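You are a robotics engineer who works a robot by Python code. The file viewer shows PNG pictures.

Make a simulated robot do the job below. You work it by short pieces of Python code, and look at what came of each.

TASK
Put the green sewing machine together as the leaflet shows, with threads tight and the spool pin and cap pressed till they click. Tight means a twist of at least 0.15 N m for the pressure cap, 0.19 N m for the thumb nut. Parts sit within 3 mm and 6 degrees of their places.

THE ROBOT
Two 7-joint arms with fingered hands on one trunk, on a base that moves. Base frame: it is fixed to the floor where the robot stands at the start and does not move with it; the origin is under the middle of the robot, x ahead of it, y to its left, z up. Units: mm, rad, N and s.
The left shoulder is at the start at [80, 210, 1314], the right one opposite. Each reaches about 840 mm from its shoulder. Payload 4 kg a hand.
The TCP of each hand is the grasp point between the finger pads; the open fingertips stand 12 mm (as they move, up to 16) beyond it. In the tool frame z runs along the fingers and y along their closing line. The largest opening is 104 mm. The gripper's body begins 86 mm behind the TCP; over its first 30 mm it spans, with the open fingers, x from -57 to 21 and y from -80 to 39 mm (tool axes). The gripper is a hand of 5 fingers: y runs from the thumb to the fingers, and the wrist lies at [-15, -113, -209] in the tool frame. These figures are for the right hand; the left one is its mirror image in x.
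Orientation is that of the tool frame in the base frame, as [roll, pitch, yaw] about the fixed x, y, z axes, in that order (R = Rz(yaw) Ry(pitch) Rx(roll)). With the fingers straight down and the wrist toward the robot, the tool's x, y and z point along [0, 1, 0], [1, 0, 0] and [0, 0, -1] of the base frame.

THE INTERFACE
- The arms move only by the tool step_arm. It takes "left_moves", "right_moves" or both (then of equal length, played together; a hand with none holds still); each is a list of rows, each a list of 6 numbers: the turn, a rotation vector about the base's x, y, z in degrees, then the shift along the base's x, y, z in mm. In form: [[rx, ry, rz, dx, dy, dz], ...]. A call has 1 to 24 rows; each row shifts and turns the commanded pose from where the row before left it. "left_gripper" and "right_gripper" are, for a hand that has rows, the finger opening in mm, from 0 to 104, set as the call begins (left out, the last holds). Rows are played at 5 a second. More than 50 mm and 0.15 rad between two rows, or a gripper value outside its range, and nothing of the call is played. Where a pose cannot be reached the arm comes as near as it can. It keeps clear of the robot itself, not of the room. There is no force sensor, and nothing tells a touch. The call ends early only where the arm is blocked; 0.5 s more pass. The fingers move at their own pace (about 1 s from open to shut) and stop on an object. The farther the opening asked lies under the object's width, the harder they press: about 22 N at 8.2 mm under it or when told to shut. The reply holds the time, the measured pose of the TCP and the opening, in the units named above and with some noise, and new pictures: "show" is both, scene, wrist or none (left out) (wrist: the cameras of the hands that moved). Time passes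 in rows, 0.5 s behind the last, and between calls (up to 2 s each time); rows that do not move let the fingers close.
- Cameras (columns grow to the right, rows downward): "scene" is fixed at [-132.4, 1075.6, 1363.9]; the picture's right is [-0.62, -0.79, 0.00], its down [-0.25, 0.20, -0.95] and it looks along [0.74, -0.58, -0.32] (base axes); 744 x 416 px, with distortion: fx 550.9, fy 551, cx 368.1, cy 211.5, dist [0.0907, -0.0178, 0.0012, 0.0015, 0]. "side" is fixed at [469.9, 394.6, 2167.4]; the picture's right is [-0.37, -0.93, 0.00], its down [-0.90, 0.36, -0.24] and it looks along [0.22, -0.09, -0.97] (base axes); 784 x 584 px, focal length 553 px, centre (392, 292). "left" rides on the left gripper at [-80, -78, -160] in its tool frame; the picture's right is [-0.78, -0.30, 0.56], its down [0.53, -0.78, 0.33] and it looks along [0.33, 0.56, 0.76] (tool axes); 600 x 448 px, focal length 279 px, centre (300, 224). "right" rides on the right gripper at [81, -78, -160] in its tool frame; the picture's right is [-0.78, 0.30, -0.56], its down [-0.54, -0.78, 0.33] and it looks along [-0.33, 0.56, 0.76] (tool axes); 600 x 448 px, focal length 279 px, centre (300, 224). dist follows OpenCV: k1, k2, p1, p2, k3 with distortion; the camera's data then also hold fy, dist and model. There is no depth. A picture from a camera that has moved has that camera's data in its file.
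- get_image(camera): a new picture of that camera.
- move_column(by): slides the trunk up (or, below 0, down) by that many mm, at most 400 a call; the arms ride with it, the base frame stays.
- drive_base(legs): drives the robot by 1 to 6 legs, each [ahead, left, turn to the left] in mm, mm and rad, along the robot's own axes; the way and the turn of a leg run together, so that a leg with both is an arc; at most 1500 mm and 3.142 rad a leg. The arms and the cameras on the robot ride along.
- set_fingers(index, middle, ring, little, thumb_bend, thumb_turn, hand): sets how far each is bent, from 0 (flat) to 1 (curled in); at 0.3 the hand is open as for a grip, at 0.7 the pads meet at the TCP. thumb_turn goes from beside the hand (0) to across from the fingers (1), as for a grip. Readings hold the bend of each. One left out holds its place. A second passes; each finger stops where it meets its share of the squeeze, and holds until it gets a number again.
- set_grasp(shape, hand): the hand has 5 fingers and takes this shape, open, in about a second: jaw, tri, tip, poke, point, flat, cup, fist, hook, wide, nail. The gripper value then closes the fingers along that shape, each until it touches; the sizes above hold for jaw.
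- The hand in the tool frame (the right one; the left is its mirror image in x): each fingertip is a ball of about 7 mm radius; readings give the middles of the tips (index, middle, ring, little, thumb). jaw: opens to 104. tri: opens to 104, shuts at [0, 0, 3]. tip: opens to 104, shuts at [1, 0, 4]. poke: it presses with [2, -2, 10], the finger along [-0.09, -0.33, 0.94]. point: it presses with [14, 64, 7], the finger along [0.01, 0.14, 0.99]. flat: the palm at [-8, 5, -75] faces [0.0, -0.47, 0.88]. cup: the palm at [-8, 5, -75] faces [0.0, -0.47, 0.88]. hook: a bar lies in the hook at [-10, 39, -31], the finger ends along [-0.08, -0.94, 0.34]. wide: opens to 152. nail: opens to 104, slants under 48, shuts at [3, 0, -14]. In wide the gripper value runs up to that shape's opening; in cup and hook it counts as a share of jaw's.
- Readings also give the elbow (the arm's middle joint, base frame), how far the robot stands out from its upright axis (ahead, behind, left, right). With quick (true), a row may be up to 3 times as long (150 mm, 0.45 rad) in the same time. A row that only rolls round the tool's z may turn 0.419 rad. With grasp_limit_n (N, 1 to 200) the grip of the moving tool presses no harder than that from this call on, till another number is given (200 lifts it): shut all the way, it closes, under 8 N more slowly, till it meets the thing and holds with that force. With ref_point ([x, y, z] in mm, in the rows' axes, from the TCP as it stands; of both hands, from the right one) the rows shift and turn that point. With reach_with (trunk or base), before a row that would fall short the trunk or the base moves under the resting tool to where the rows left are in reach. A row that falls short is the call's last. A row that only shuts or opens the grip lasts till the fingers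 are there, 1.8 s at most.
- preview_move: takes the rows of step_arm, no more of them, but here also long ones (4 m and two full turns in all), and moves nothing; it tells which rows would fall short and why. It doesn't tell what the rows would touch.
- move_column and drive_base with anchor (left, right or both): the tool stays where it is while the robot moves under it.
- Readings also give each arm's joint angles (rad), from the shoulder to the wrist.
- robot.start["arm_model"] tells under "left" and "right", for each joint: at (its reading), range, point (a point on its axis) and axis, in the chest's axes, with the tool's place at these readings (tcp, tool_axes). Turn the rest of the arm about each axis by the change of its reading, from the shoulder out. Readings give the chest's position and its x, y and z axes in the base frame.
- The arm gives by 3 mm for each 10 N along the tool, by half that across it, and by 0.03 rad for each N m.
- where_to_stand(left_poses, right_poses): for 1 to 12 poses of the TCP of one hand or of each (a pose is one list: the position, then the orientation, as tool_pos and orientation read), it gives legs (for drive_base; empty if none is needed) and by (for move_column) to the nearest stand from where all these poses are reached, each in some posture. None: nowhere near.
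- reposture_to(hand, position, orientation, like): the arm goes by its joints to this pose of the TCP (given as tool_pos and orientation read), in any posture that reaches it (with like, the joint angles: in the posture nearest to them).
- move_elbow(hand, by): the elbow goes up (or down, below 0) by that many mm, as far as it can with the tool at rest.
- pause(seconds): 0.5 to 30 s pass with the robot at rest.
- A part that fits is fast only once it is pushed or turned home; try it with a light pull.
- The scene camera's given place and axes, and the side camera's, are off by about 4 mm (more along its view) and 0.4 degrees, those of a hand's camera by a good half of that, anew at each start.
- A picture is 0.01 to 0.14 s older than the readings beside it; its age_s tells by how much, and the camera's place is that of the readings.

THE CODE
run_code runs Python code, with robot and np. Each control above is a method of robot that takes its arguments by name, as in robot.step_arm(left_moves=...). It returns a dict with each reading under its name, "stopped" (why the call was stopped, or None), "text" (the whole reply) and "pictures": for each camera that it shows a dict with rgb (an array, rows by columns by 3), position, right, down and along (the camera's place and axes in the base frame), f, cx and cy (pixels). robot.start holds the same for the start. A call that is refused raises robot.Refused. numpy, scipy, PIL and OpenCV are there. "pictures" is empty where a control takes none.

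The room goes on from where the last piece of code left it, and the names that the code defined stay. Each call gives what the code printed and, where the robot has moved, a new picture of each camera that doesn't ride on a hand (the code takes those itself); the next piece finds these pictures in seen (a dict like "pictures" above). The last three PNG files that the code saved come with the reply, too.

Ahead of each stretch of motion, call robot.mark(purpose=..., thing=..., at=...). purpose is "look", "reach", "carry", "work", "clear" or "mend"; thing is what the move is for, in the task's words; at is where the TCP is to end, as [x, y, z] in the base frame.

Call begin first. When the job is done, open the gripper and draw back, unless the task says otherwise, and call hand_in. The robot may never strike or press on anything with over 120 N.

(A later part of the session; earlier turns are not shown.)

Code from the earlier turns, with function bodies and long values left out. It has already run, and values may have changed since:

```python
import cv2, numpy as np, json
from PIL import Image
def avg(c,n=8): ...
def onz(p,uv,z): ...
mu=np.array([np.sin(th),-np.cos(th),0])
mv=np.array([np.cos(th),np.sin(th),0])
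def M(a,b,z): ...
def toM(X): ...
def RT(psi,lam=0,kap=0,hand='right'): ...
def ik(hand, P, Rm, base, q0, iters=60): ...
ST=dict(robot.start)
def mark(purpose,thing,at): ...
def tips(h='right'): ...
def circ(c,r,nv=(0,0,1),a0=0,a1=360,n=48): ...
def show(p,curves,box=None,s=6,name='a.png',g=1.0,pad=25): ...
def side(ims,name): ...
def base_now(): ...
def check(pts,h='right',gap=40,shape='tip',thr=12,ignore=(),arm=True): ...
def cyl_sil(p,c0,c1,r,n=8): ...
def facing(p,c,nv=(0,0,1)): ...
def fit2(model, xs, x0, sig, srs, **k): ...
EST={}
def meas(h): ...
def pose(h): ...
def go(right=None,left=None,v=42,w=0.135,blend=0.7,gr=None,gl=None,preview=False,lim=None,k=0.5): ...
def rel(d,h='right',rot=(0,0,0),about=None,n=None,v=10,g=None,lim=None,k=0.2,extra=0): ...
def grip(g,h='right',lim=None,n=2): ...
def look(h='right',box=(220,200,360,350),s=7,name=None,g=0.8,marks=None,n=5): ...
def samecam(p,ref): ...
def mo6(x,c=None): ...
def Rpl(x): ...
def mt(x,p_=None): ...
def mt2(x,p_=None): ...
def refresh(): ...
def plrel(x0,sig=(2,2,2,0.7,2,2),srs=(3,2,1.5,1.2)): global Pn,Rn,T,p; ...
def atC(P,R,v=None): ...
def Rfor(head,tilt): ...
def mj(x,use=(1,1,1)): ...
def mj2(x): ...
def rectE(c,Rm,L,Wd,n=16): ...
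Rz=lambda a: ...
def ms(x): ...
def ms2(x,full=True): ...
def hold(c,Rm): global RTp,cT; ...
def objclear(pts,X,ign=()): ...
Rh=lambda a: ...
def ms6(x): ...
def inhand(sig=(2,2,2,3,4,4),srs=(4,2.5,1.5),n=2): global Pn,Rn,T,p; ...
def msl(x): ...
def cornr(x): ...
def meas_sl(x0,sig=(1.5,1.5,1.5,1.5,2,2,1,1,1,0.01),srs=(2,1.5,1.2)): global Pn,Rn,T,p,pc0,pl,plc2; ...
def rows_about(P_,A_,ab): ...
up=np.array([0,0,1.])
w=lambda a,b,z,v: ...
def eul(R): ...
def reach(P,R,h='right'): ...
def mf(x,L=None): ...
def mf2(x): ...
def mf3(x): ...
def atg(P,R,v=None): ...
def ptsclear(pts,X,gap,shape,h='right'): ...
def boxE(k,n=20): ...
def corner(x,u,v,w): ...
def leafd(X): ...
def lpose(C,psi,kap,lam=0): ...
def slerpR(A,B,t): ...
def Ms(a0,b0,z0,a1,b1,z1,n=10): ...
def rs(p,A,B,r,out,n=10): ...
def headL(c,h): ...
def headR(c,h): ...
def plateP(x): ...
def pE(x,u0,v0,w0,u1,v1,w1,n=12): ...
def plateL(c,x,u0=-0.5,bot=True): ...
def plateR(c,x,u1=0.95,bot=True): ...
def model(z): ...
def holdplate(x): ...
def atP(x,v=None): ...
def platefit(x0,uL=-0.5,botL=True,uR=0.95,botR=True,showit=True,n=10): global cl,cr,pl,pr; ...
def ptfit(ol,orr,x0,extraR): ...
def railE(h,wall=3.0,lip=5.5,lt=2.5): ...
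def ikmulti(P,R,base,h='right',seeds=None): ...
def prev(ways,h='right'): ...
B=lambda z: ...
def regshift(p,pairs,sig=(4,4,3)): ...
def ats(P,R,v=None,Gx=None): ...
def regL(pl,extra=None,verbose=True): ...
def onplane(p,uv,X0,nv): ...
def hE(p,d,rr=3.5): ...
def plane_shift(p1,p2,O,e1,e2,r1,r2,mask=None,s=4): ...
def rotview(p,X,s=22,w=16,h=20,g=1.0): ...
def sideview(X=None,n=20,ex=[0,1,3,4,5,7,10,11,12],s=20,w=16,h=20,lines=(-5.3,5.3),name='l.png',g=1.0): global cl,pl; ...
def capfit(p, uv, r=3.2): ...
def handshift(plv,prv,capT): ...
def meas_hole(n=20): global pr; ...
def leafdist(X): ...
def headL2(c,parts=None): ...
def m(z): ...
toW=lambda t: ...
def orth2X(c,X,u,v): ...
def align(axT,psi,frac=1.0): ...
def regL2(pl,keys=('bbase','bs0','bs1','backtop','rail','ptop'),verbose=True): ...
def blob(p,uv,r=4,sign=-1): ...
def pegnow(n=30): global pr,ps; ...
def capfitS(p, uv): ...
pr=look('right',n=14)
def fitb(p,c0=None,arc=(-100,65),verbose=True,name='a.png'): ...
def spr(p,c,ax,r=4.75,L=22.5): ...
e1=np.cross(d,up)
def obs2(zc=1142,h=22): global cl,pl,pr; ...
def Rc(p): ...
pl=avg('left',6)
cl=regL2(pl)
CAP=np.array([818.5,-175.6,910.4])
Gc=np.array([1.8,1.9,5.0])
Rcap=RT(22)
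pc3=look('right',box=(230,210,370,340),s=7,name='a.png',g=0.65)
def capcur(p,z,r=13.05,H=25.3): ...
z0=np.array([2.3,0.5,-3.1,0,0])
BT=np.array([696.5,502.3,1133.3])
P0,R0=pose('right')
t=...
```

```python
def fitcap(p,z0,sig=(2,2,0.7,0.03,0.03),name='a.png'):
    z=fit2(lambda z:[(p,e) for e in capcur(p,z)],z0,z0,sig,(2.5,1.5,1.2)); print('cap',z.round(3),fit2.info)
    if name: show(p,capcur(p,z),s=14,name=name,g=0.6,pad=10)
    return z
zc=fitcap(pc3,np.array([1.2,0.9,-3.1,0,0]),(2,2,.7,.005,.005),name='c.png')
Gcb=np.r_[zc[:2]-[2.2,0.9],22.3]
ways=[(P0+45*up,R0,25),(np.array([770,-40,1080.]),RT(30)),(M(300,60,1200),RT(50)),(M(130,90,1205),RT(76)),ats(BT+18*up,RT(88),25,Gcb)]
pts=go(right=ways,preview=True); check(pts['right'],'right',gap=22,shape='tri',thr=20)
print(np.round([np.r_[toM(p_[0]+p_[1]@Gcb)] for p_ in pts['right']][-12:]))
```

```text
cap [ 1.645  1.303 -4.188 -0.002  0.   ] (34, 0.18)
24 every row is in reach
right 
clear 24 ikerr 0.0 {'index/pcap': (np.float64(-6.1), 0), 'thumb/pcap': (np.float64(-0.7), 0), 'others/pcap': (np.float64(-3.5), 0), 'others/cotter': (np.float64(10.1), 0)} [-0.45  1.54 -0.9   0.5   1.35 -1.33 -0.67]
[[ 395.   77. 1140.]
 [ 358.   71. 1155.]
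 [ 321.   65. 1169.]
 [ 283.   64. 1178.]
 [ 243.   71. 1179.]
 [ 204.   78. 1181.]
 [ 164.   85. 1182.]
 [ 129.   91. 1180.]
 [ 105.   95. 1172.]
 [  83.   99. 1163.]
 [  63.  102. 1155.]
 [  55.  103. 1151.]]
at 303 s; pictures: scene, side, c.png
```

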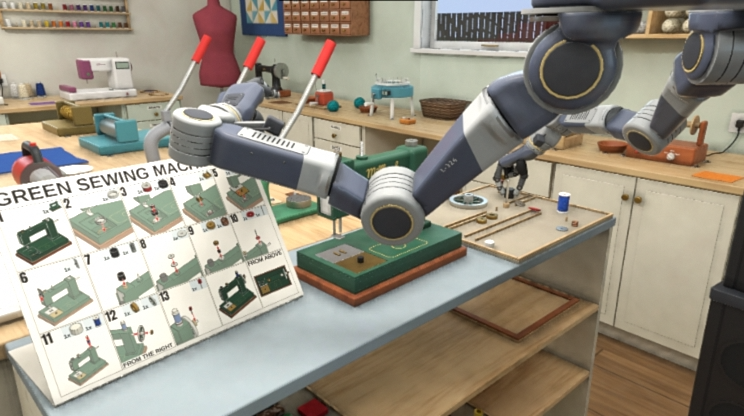

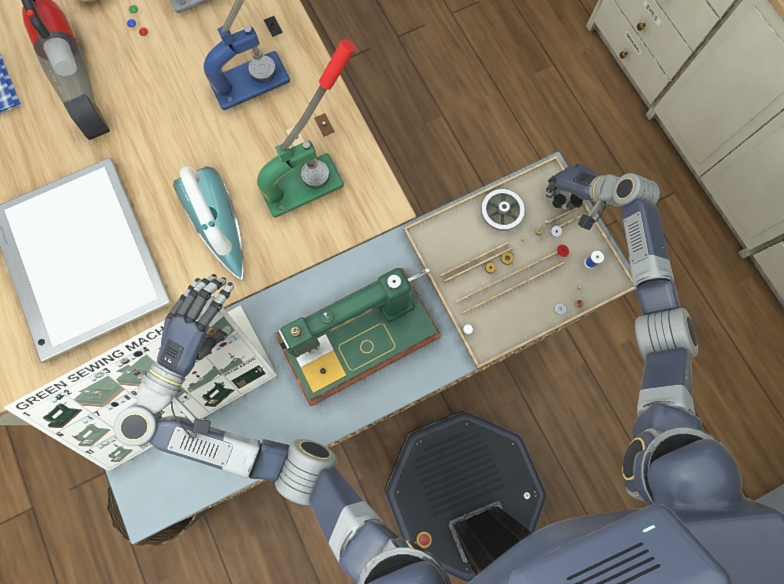

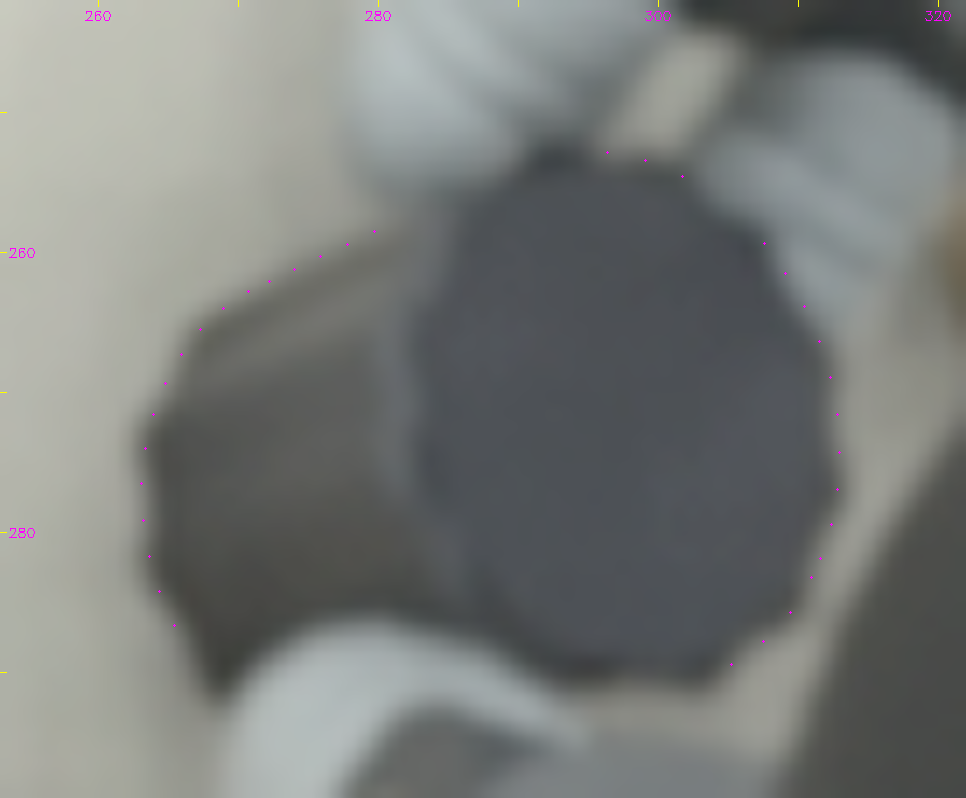

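```python
mark('carry','pressure cap',ways[-1][0])
go(right=ways)
obs2(1140,26)
zc2=fitcap(pr,zc,name='c.png'); print(tips('right')[[0,1,4]], ST["right joints allow a turn about the tool's z of"])
```

```text
right n 24 at [ 696.6  503.7 1174.2] err [0.7 1.8 0.6] [ 0.17 -0.09 -0.1 ] gap 21.0 q [-0.45  1.53 -0.89  0.52  1.33 -1.33 -0.66] elb [ 532.  158. 1291.]
L [-0.2  0.1 -0.4  0.1  1.2  0. ] (48, 0.33)
cap [ 1.988  1.356 -4.372 -0.007  0.007] (33, 0.23)
[[  8.4  16.6   4.2]
 [ -7.6  15.6   4.8]
 [  0.2 -18.1   2.2]] [1.92, -0.175]
at 309 s; pictures: scene, side, a.png, b.png, c.png
```

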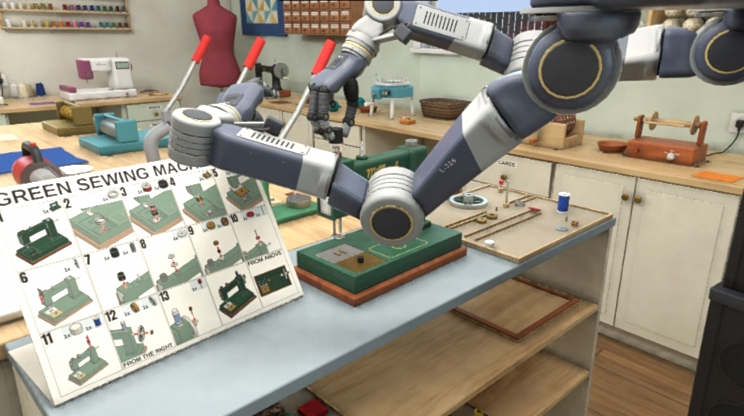

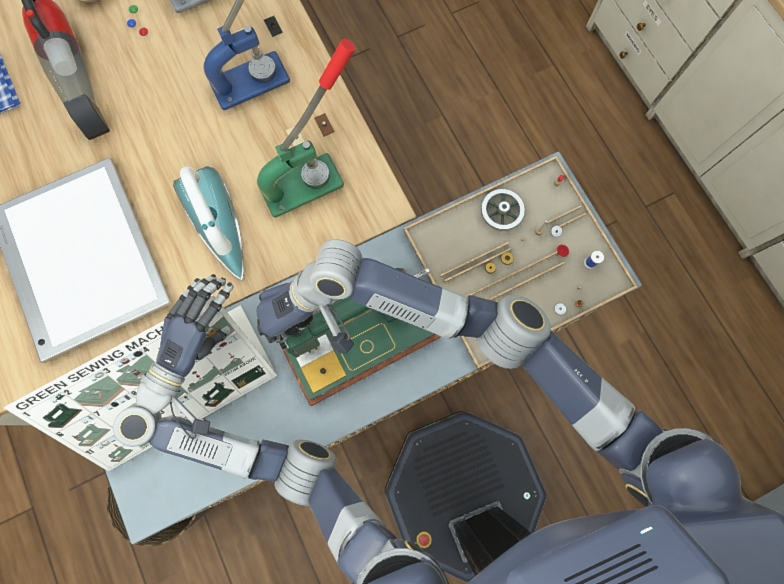

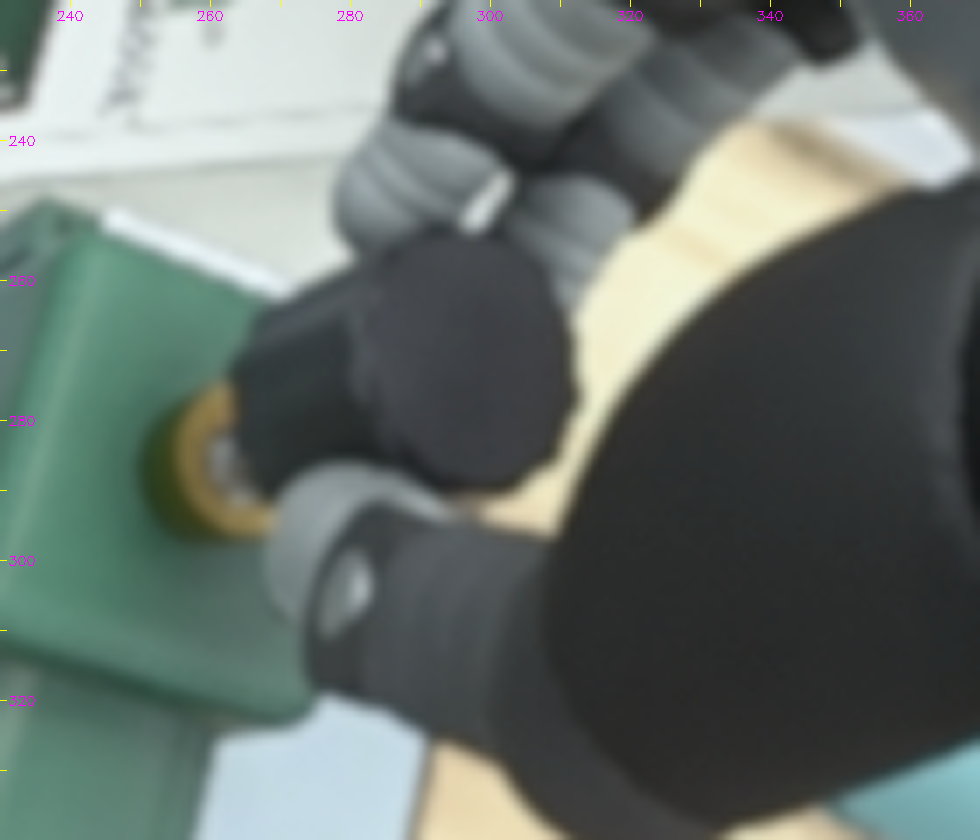

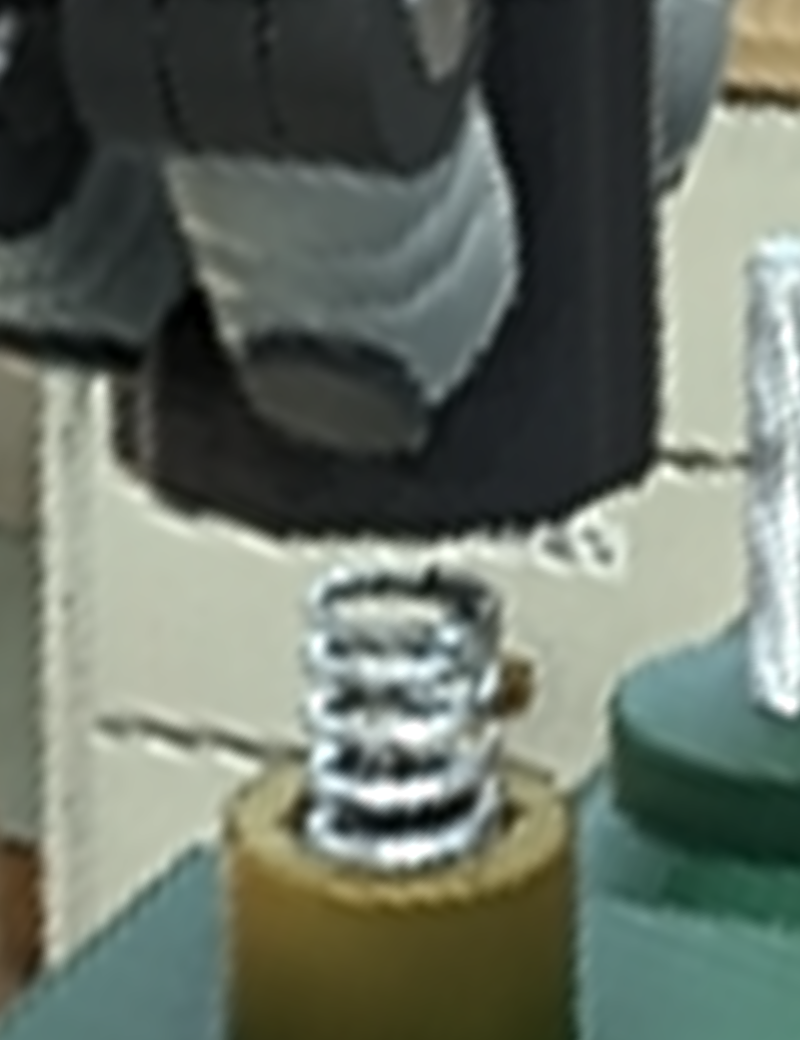

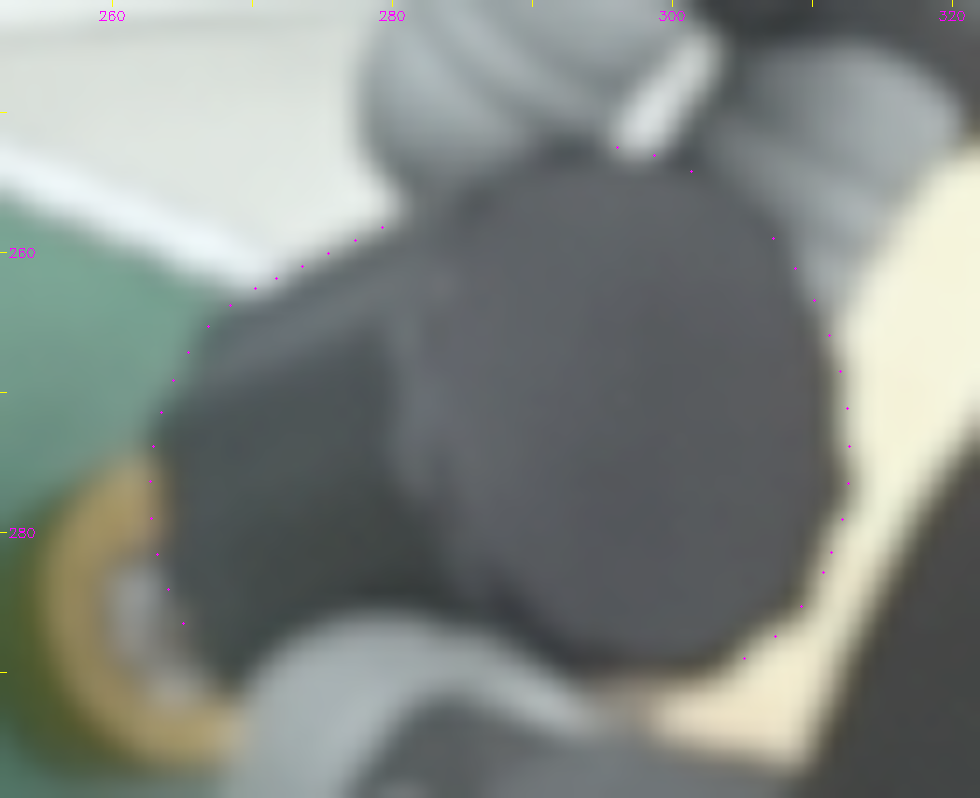

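```python
def fitb1(p,c0,arc,r=8.95,name='a.png',base=None):
    c0=np.array(c0,float)
    def cur(z):
        c=np.array([z[0],z[1],c0[2]]); f=facing(p,c,(0,0,1))
        o=[circ(c,r,(0,0,1),f+arc[0],f+arc[1],24)]
        if base: o.append(circ(c-11.6*up,r,(0,0,1),f+base[0],f+base[1],16))
        return o
    z=fit2(lambda z:[(p,e) for e in cur(z)],c0[:2],c0[:2],[3,3],(2.0,1.5,1.2))
    print('bush',z.round(2),fit2.info)
    if name: show(p,cur(z),s=14,name=name,pad=14)
    return np.r_[z,c0[2]]
P1,R1=pr['tool']
b=fitb1(pr,onz(pr,(264.7,285.5),1133.3),(-70,75))
bT=R1.T@(b-P1); capb=zc2[:3]+25.3*np.array([-zc2[3],-zc2[4],1])
print('bush in tool',bT.round(2),'cap bottom',capb.round(2),'offset',(capb-bT).round(2),'along e1',(R1@(capb-bT))@e1, 'e1T',R1.T@e1)
```

```text
bush [694.48 502.27] (24, 0.17)
bush in tool [ 1.8  -0.68 40.61] cap bottom [ 2.16  1.17 20.93] offset [  0.36   1.86 -19.68] along e1 -0.6250434909711557 e1T [ 0.855 -0.519 -0.001]
at 309 s; pictures: a.png
```

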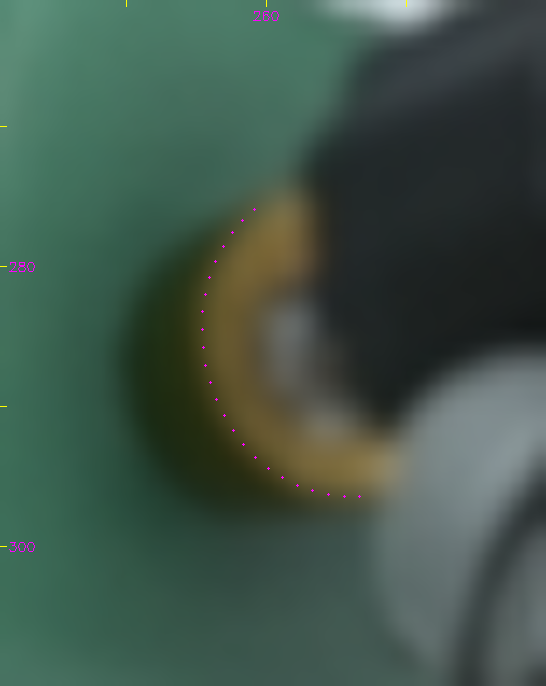

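```python
prRef=pr; bRef=b.copy()
rel(R1@np.array([-0.25,-1.3,16.0]),n=3,k=0.3)
obs2(1134,20)
P2,R2=pr['tool']
ds=plane_shift(prRef,pr,np.r_[bRef[:2],1121.7],mu,mv,(-28,26),(-28,-14)); print('shift',ds)
b2=bRef+ds[0]*mu+ds[1]*mv
bT=R2.T@(b2-P2); print('offset',(capb-bT).round(2),'along e1',(R2@(capb-bT))@e1)
```

```text
est [ 696.6  501.3 1157.8] dev [ 0.5 -0.9 -0.4] [ 0.1  -0.12 -0.13] gap 21.0
L [-0.1  0.1 -0.2  0.5  0.9  0.2] (46, 0.33)
shift [-1.409  0.472]
offset [ 0.18 -1.16 -3.57] along e1 0.7643121919296111
at 310 s; pictures: scene, side, a.png, b.png
```

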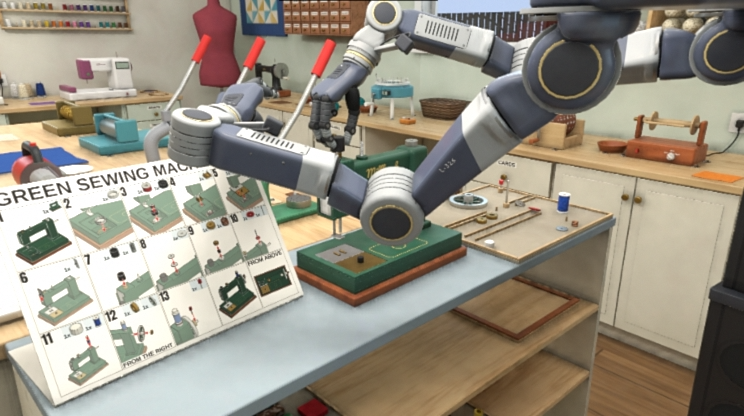

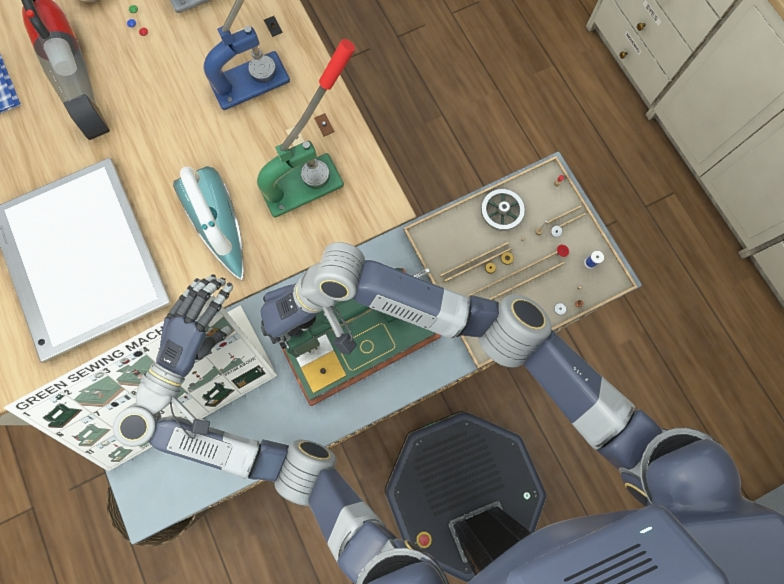

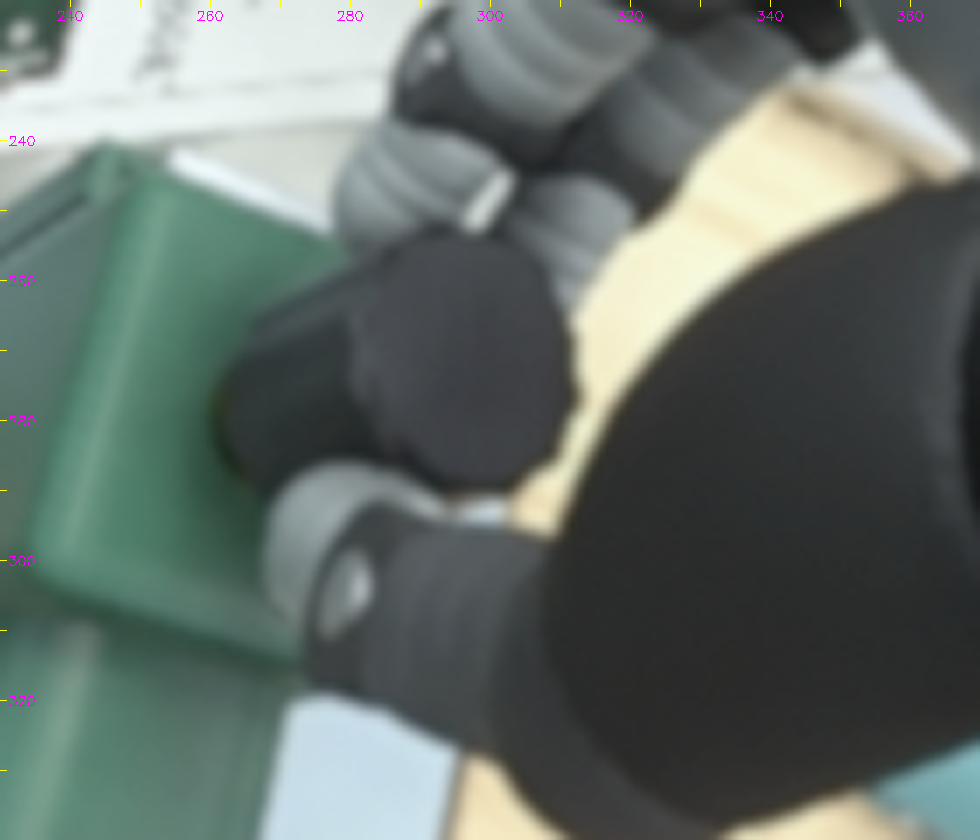

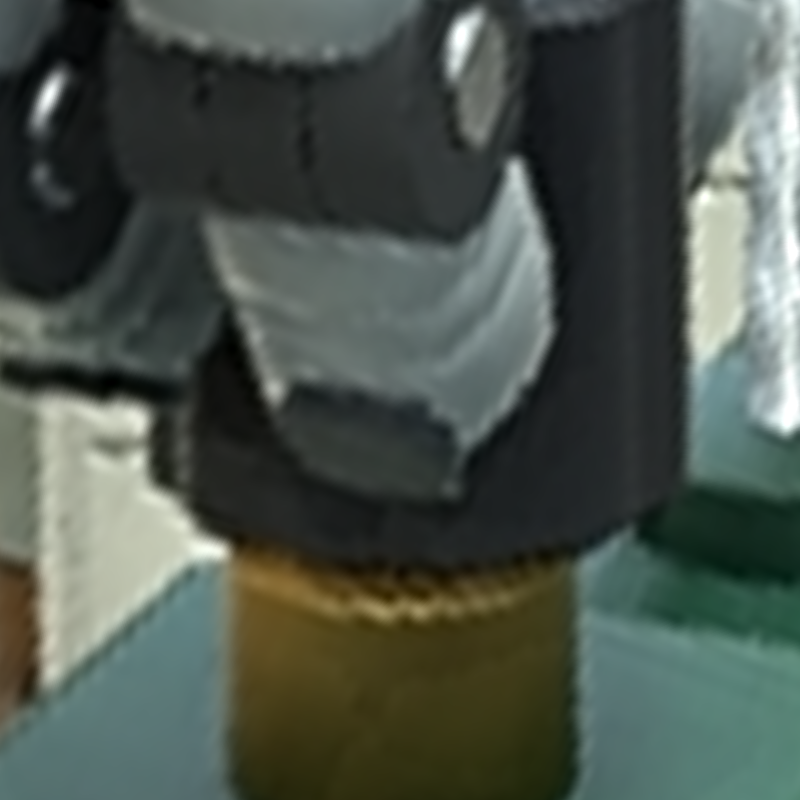

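```python
def capoff():
    P2,R2=pr['tool']
    ds=plane_shift(prRef,pr,np.r_[bRef[:2],1121.7],mu,mv,(-28,26),(-28,-14))
    b2=bRef+ds[0]*mu+ds[1]*mv; bT=R2.T@(b2-P2); print('shift',ds.round(2),'offset',(capb-bT).round(2),'along e1',((R2@(capb-bT))@e1).round(2)); return capb-bT
rel(R2@np.array([-0.2,1.1,2.0]),n=1,k=0.2)
obs2(1134,20); capoff()
```

```text
est [ 697.   502.5 1155.9] dev [0.7 0.5 0.3] [ 0.12 -0.13 -0.06] gap 21.0
L [ 0.1  0.1 -0.3  0.6  1.   0.4] (47, 0.3)
shift [-1.27  0.52] offset [-0.1   0.18 -1.63] along e1 -0.18
at 311 s; pictures: scene, side, a.png, b.png
```

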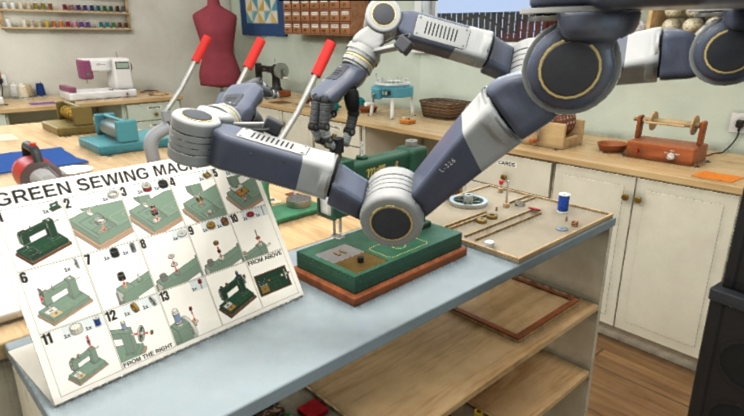

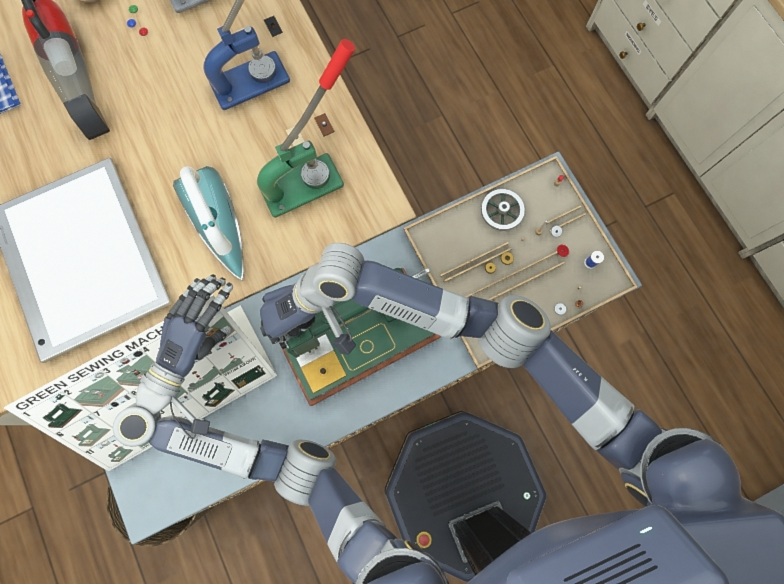

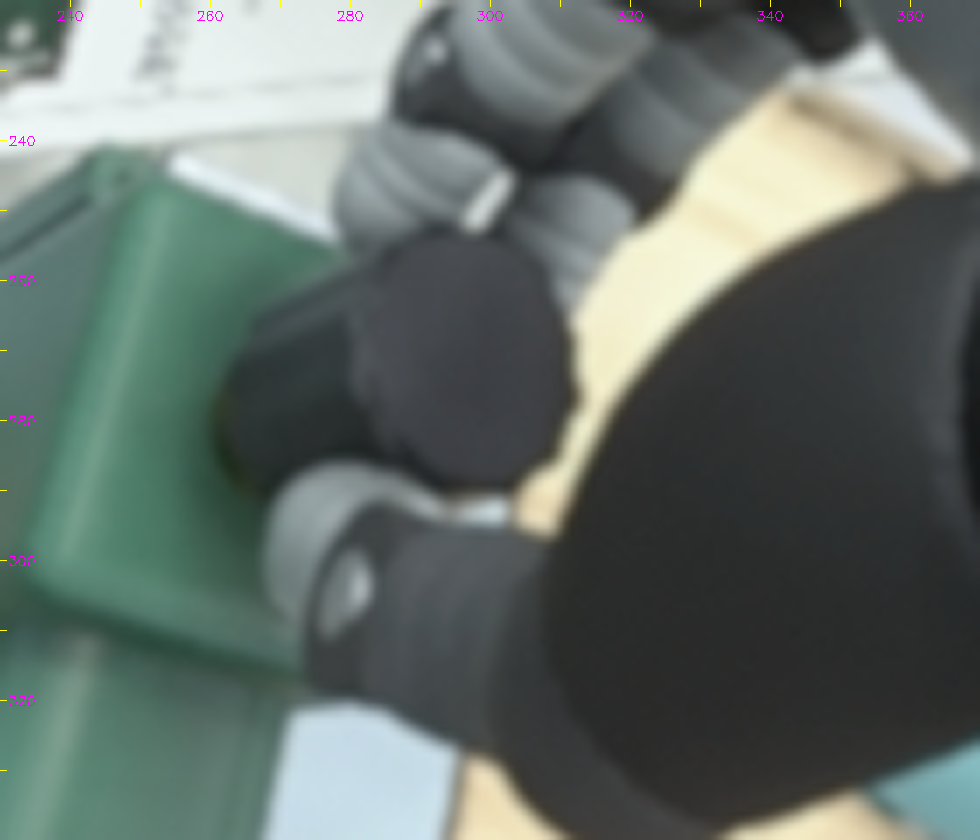

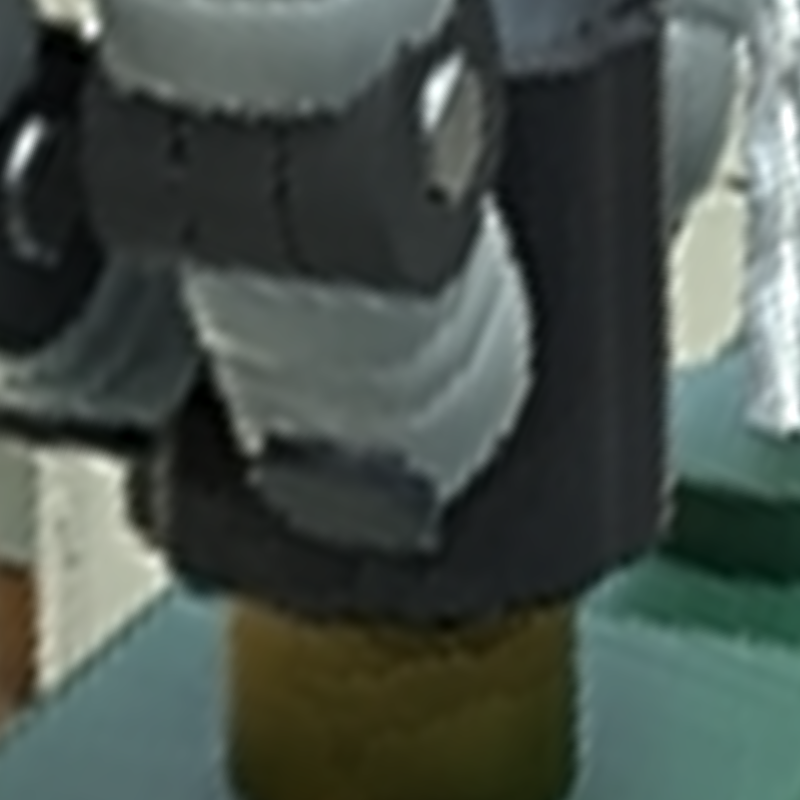

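```python
rel(R2@np.array([0.1,-0.1,4.0]),n=2,k=0.0)
obs2(1134,20); capoff(); zc3=fitcap(pr,zc2,name=None); print(tips('right')[[0,1,4]])
```

```text
est [ 696.9  502.4 1151.9] dev [ 0.8  0.6 -0.1] [ 0.02 -0.04 -0.1 ] gap 21.0
L [ 0.1 -0.  -0.4  0.6  1.   0.4] (43, 0.49)
shift [-0.87  0.27] offset [-0.18  0.51  2.37] along e1 -0.43
cap [ 2.197  1.285 -4.952 -0.017  0.053] (33, 0.27)
[[  8.4  16.6   4.2]
 [ -7.6  15.6   4.8]
 [  0.2 -18.1   2.2]]
at 312 s; pictures: scene, side, a.png, b.png
```

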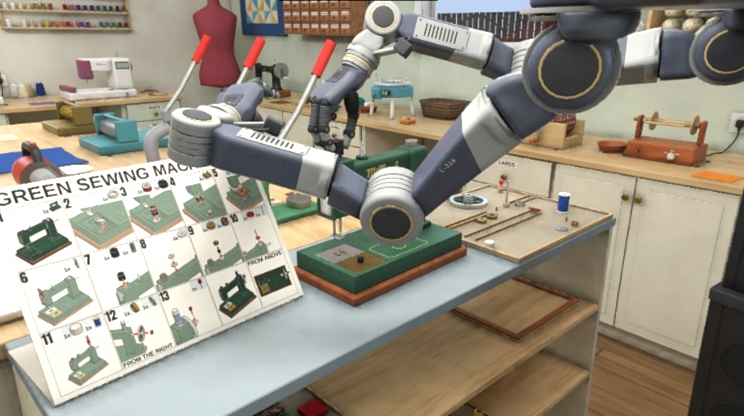

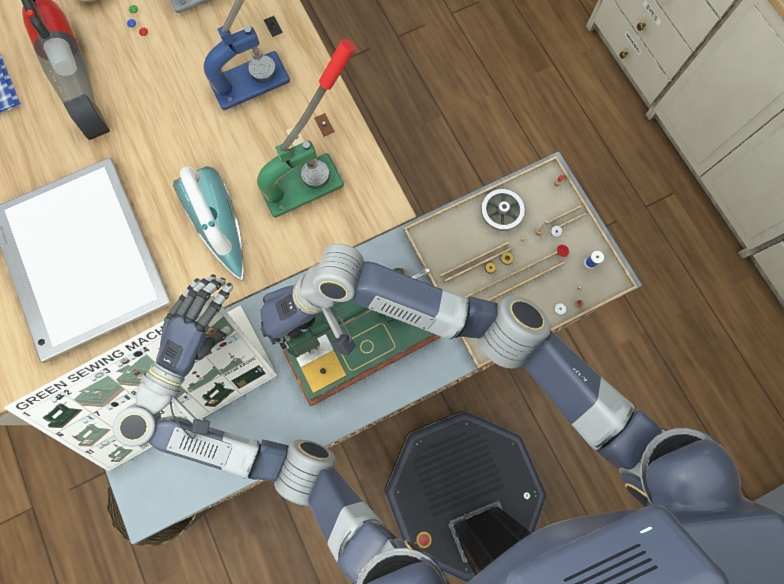

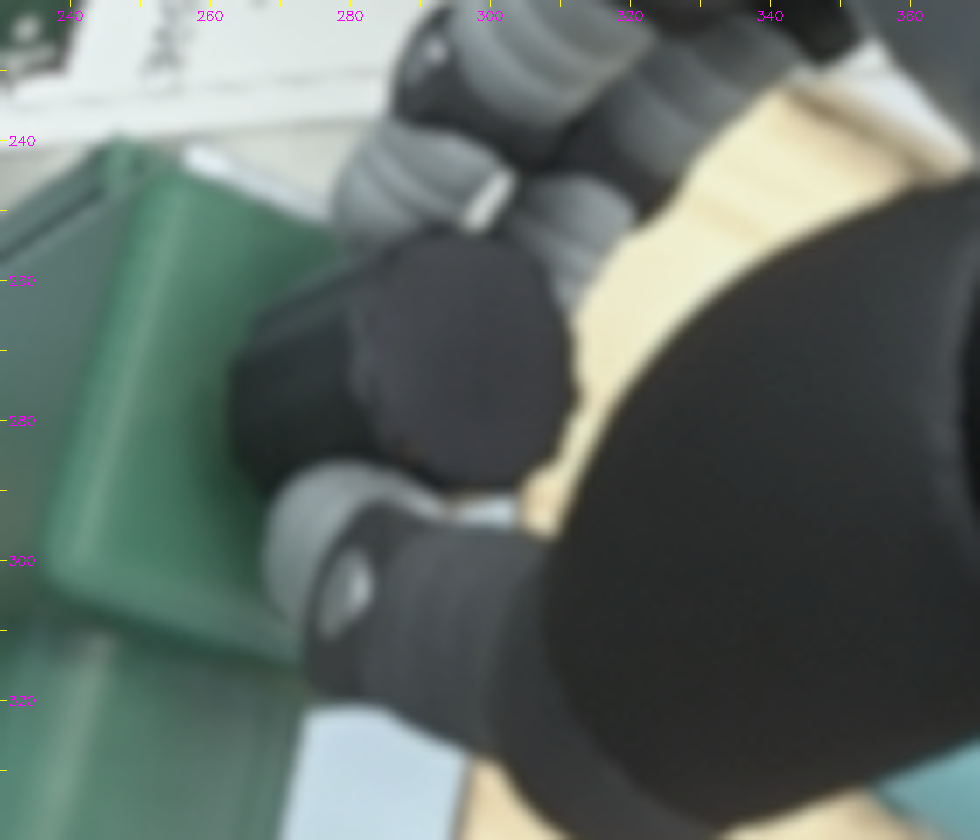

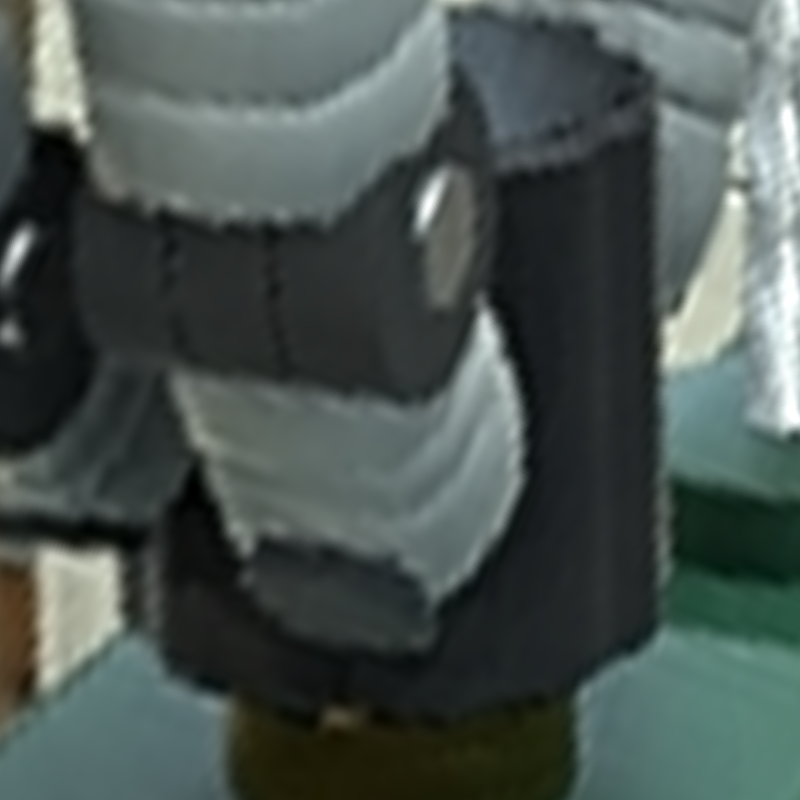

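```python
def rv2(zc=1130,h=22,name='b.png'):
    global pl,cl
    pl=avg('left',6); cl=samecam(pl,clK); cl['rgb']=pl['rgb']; cl['f32']=pl['f32']
    im=rotview(cl,B(zc),s=20,w=20,h=h,g=0.6)
    if name: Image.fromarray(im).save(name)
    return im
clK=dict(cl)
im0=rv2(name=None)
rel(R2@np.array([0.1,-0.4,4.0]),n=2,k=0.0)
im1=rv2(name=None); side([im0,im1],'b.png')
pr=look('right',box=(230,220,370,340),s=7,name='a.png'); capoff(); print(tips('right')[[0,1,4]])
```

```text
est [ 696.8  502.  1147.9] dev [-0.   0.3 -0.8] [ 0.08 -0.05 -0.11] gap 20.9
shift [-0.56  0.67] offset [0.36 0.35 6.37] along e1 0.11
[[  8.4  16.6   4.2]
 [ -7.6  15.6   4.8]
 [  0.6 -17.3   3.2]]
at 312 s; pictures: scene, side, b.png, a.png
```

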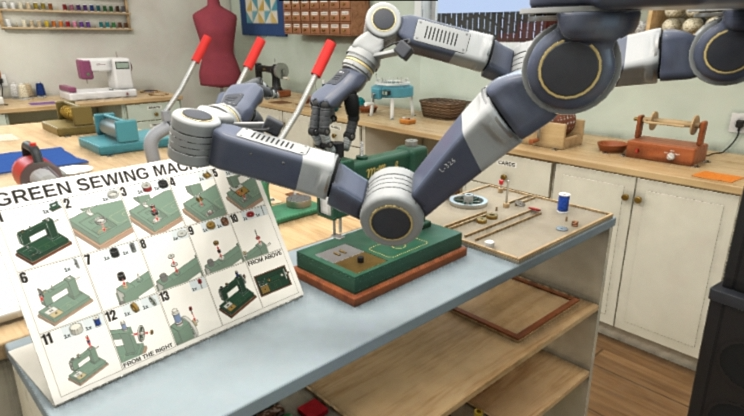

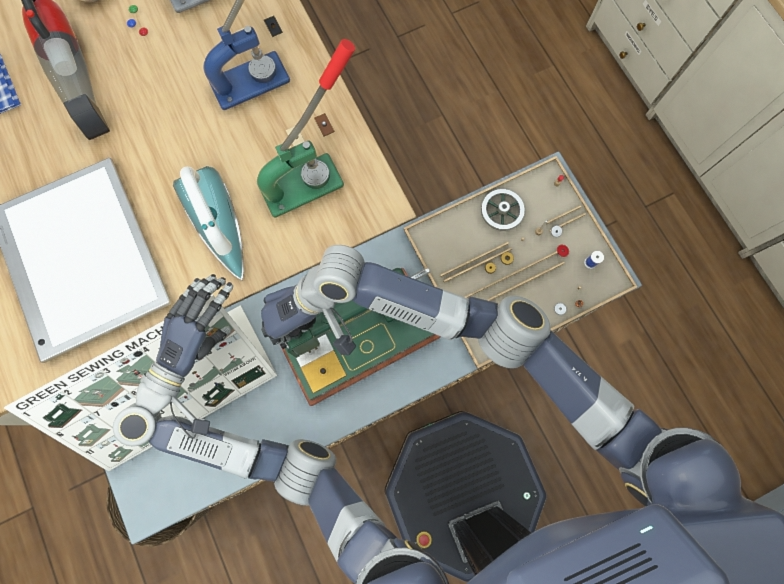

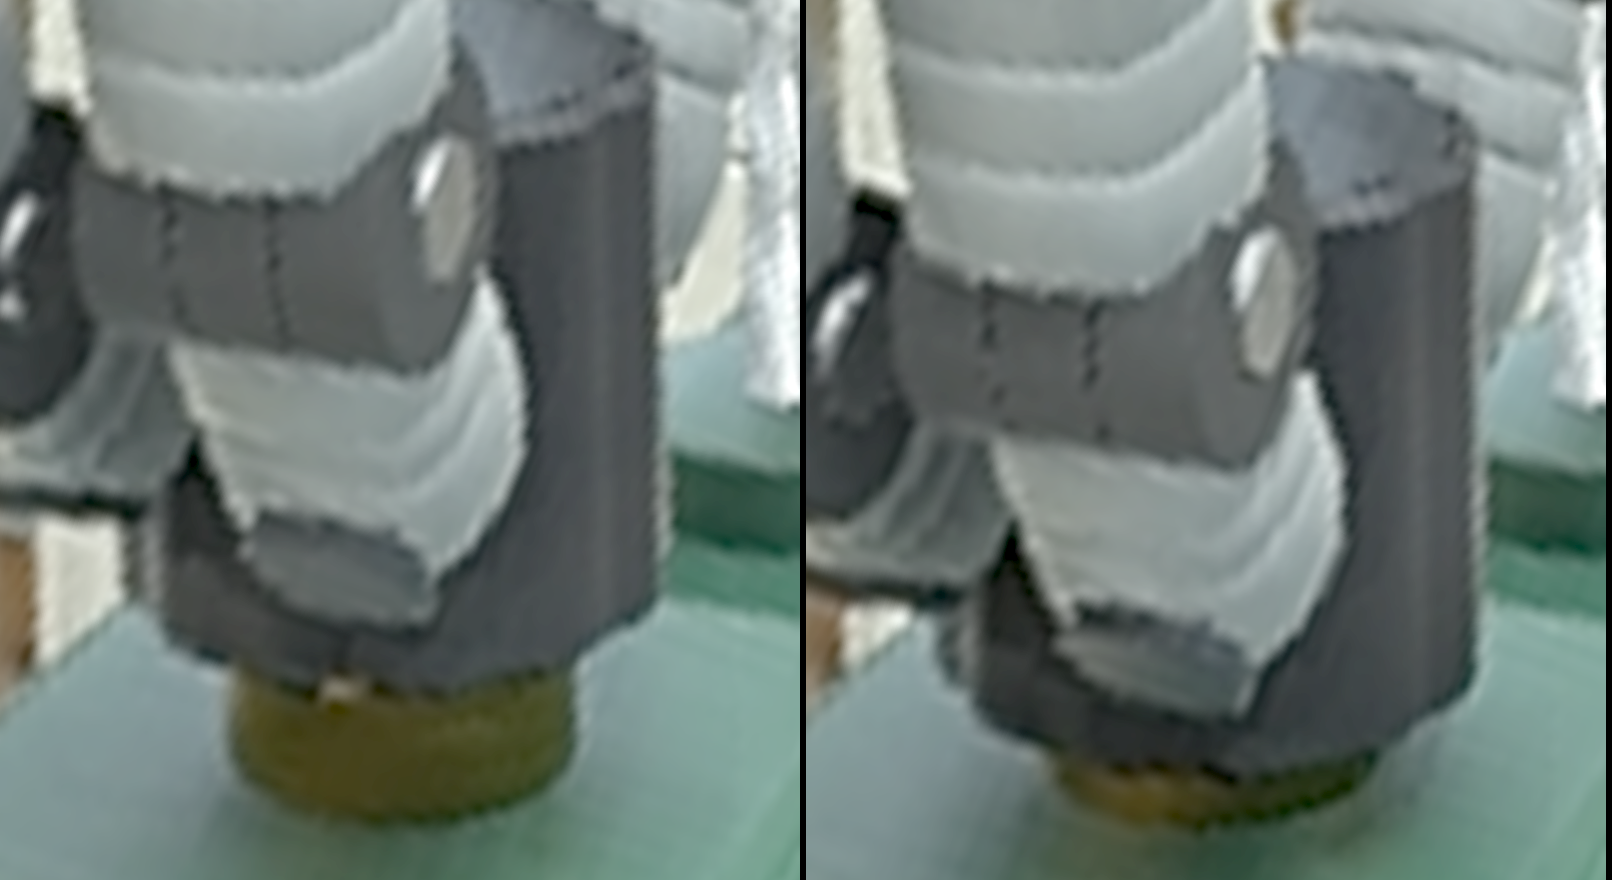

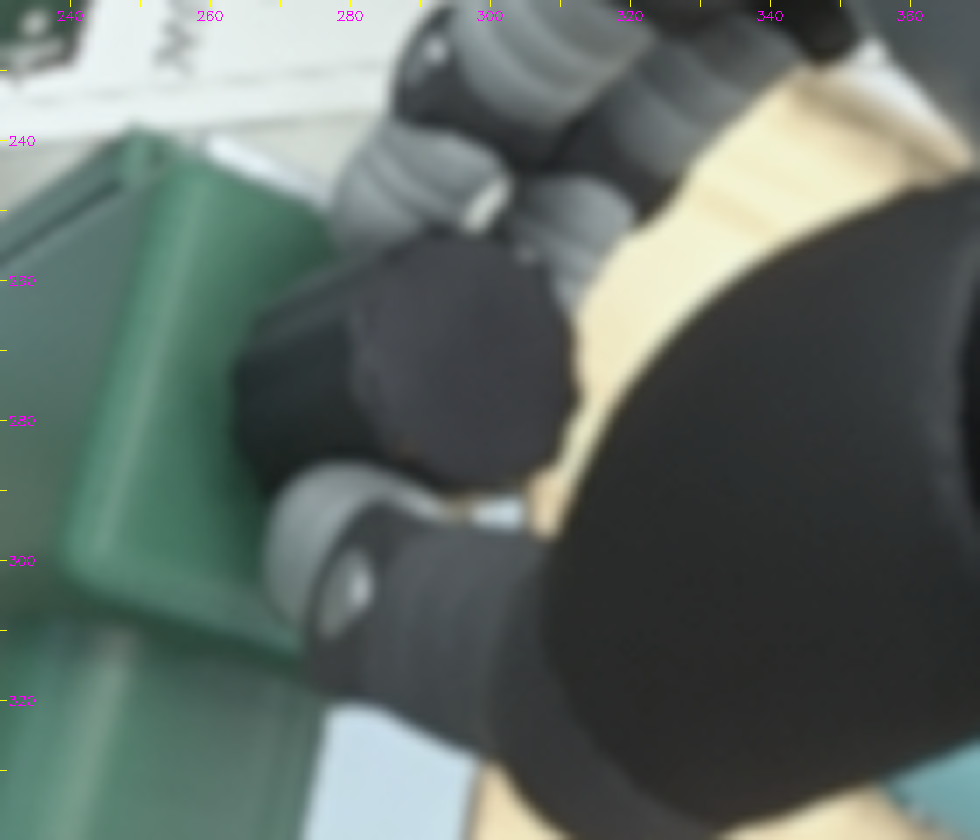

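```python
mark('work','pressure cap',pose('right')[0]-1.5*up)
rel((0,0,-1.6),n=1,k=0.0)
im2=rv2(name=None); side([im1,im2],'b.png')
pr=look('right',box=(230,220,370,340),s=7,name='a.png'); capoff(); print(tips('right')[[0,1,4]])
```

```text
est [ 696.8  502.  1146.3] dev [-0.3  0.3  0.5] [ 0.19 -0.15 -0.11] gap 20.9
shift [0.05 0.42] offset [0.21 0.99 7.97] along e1 -0.36
[[  8.4  16.6   4.2]
 [ -7.6  15.6   4.8]
 [  1.3 -17.7   1.8]]
at 313 s; pictures: scene, side, b.png, a.png
```

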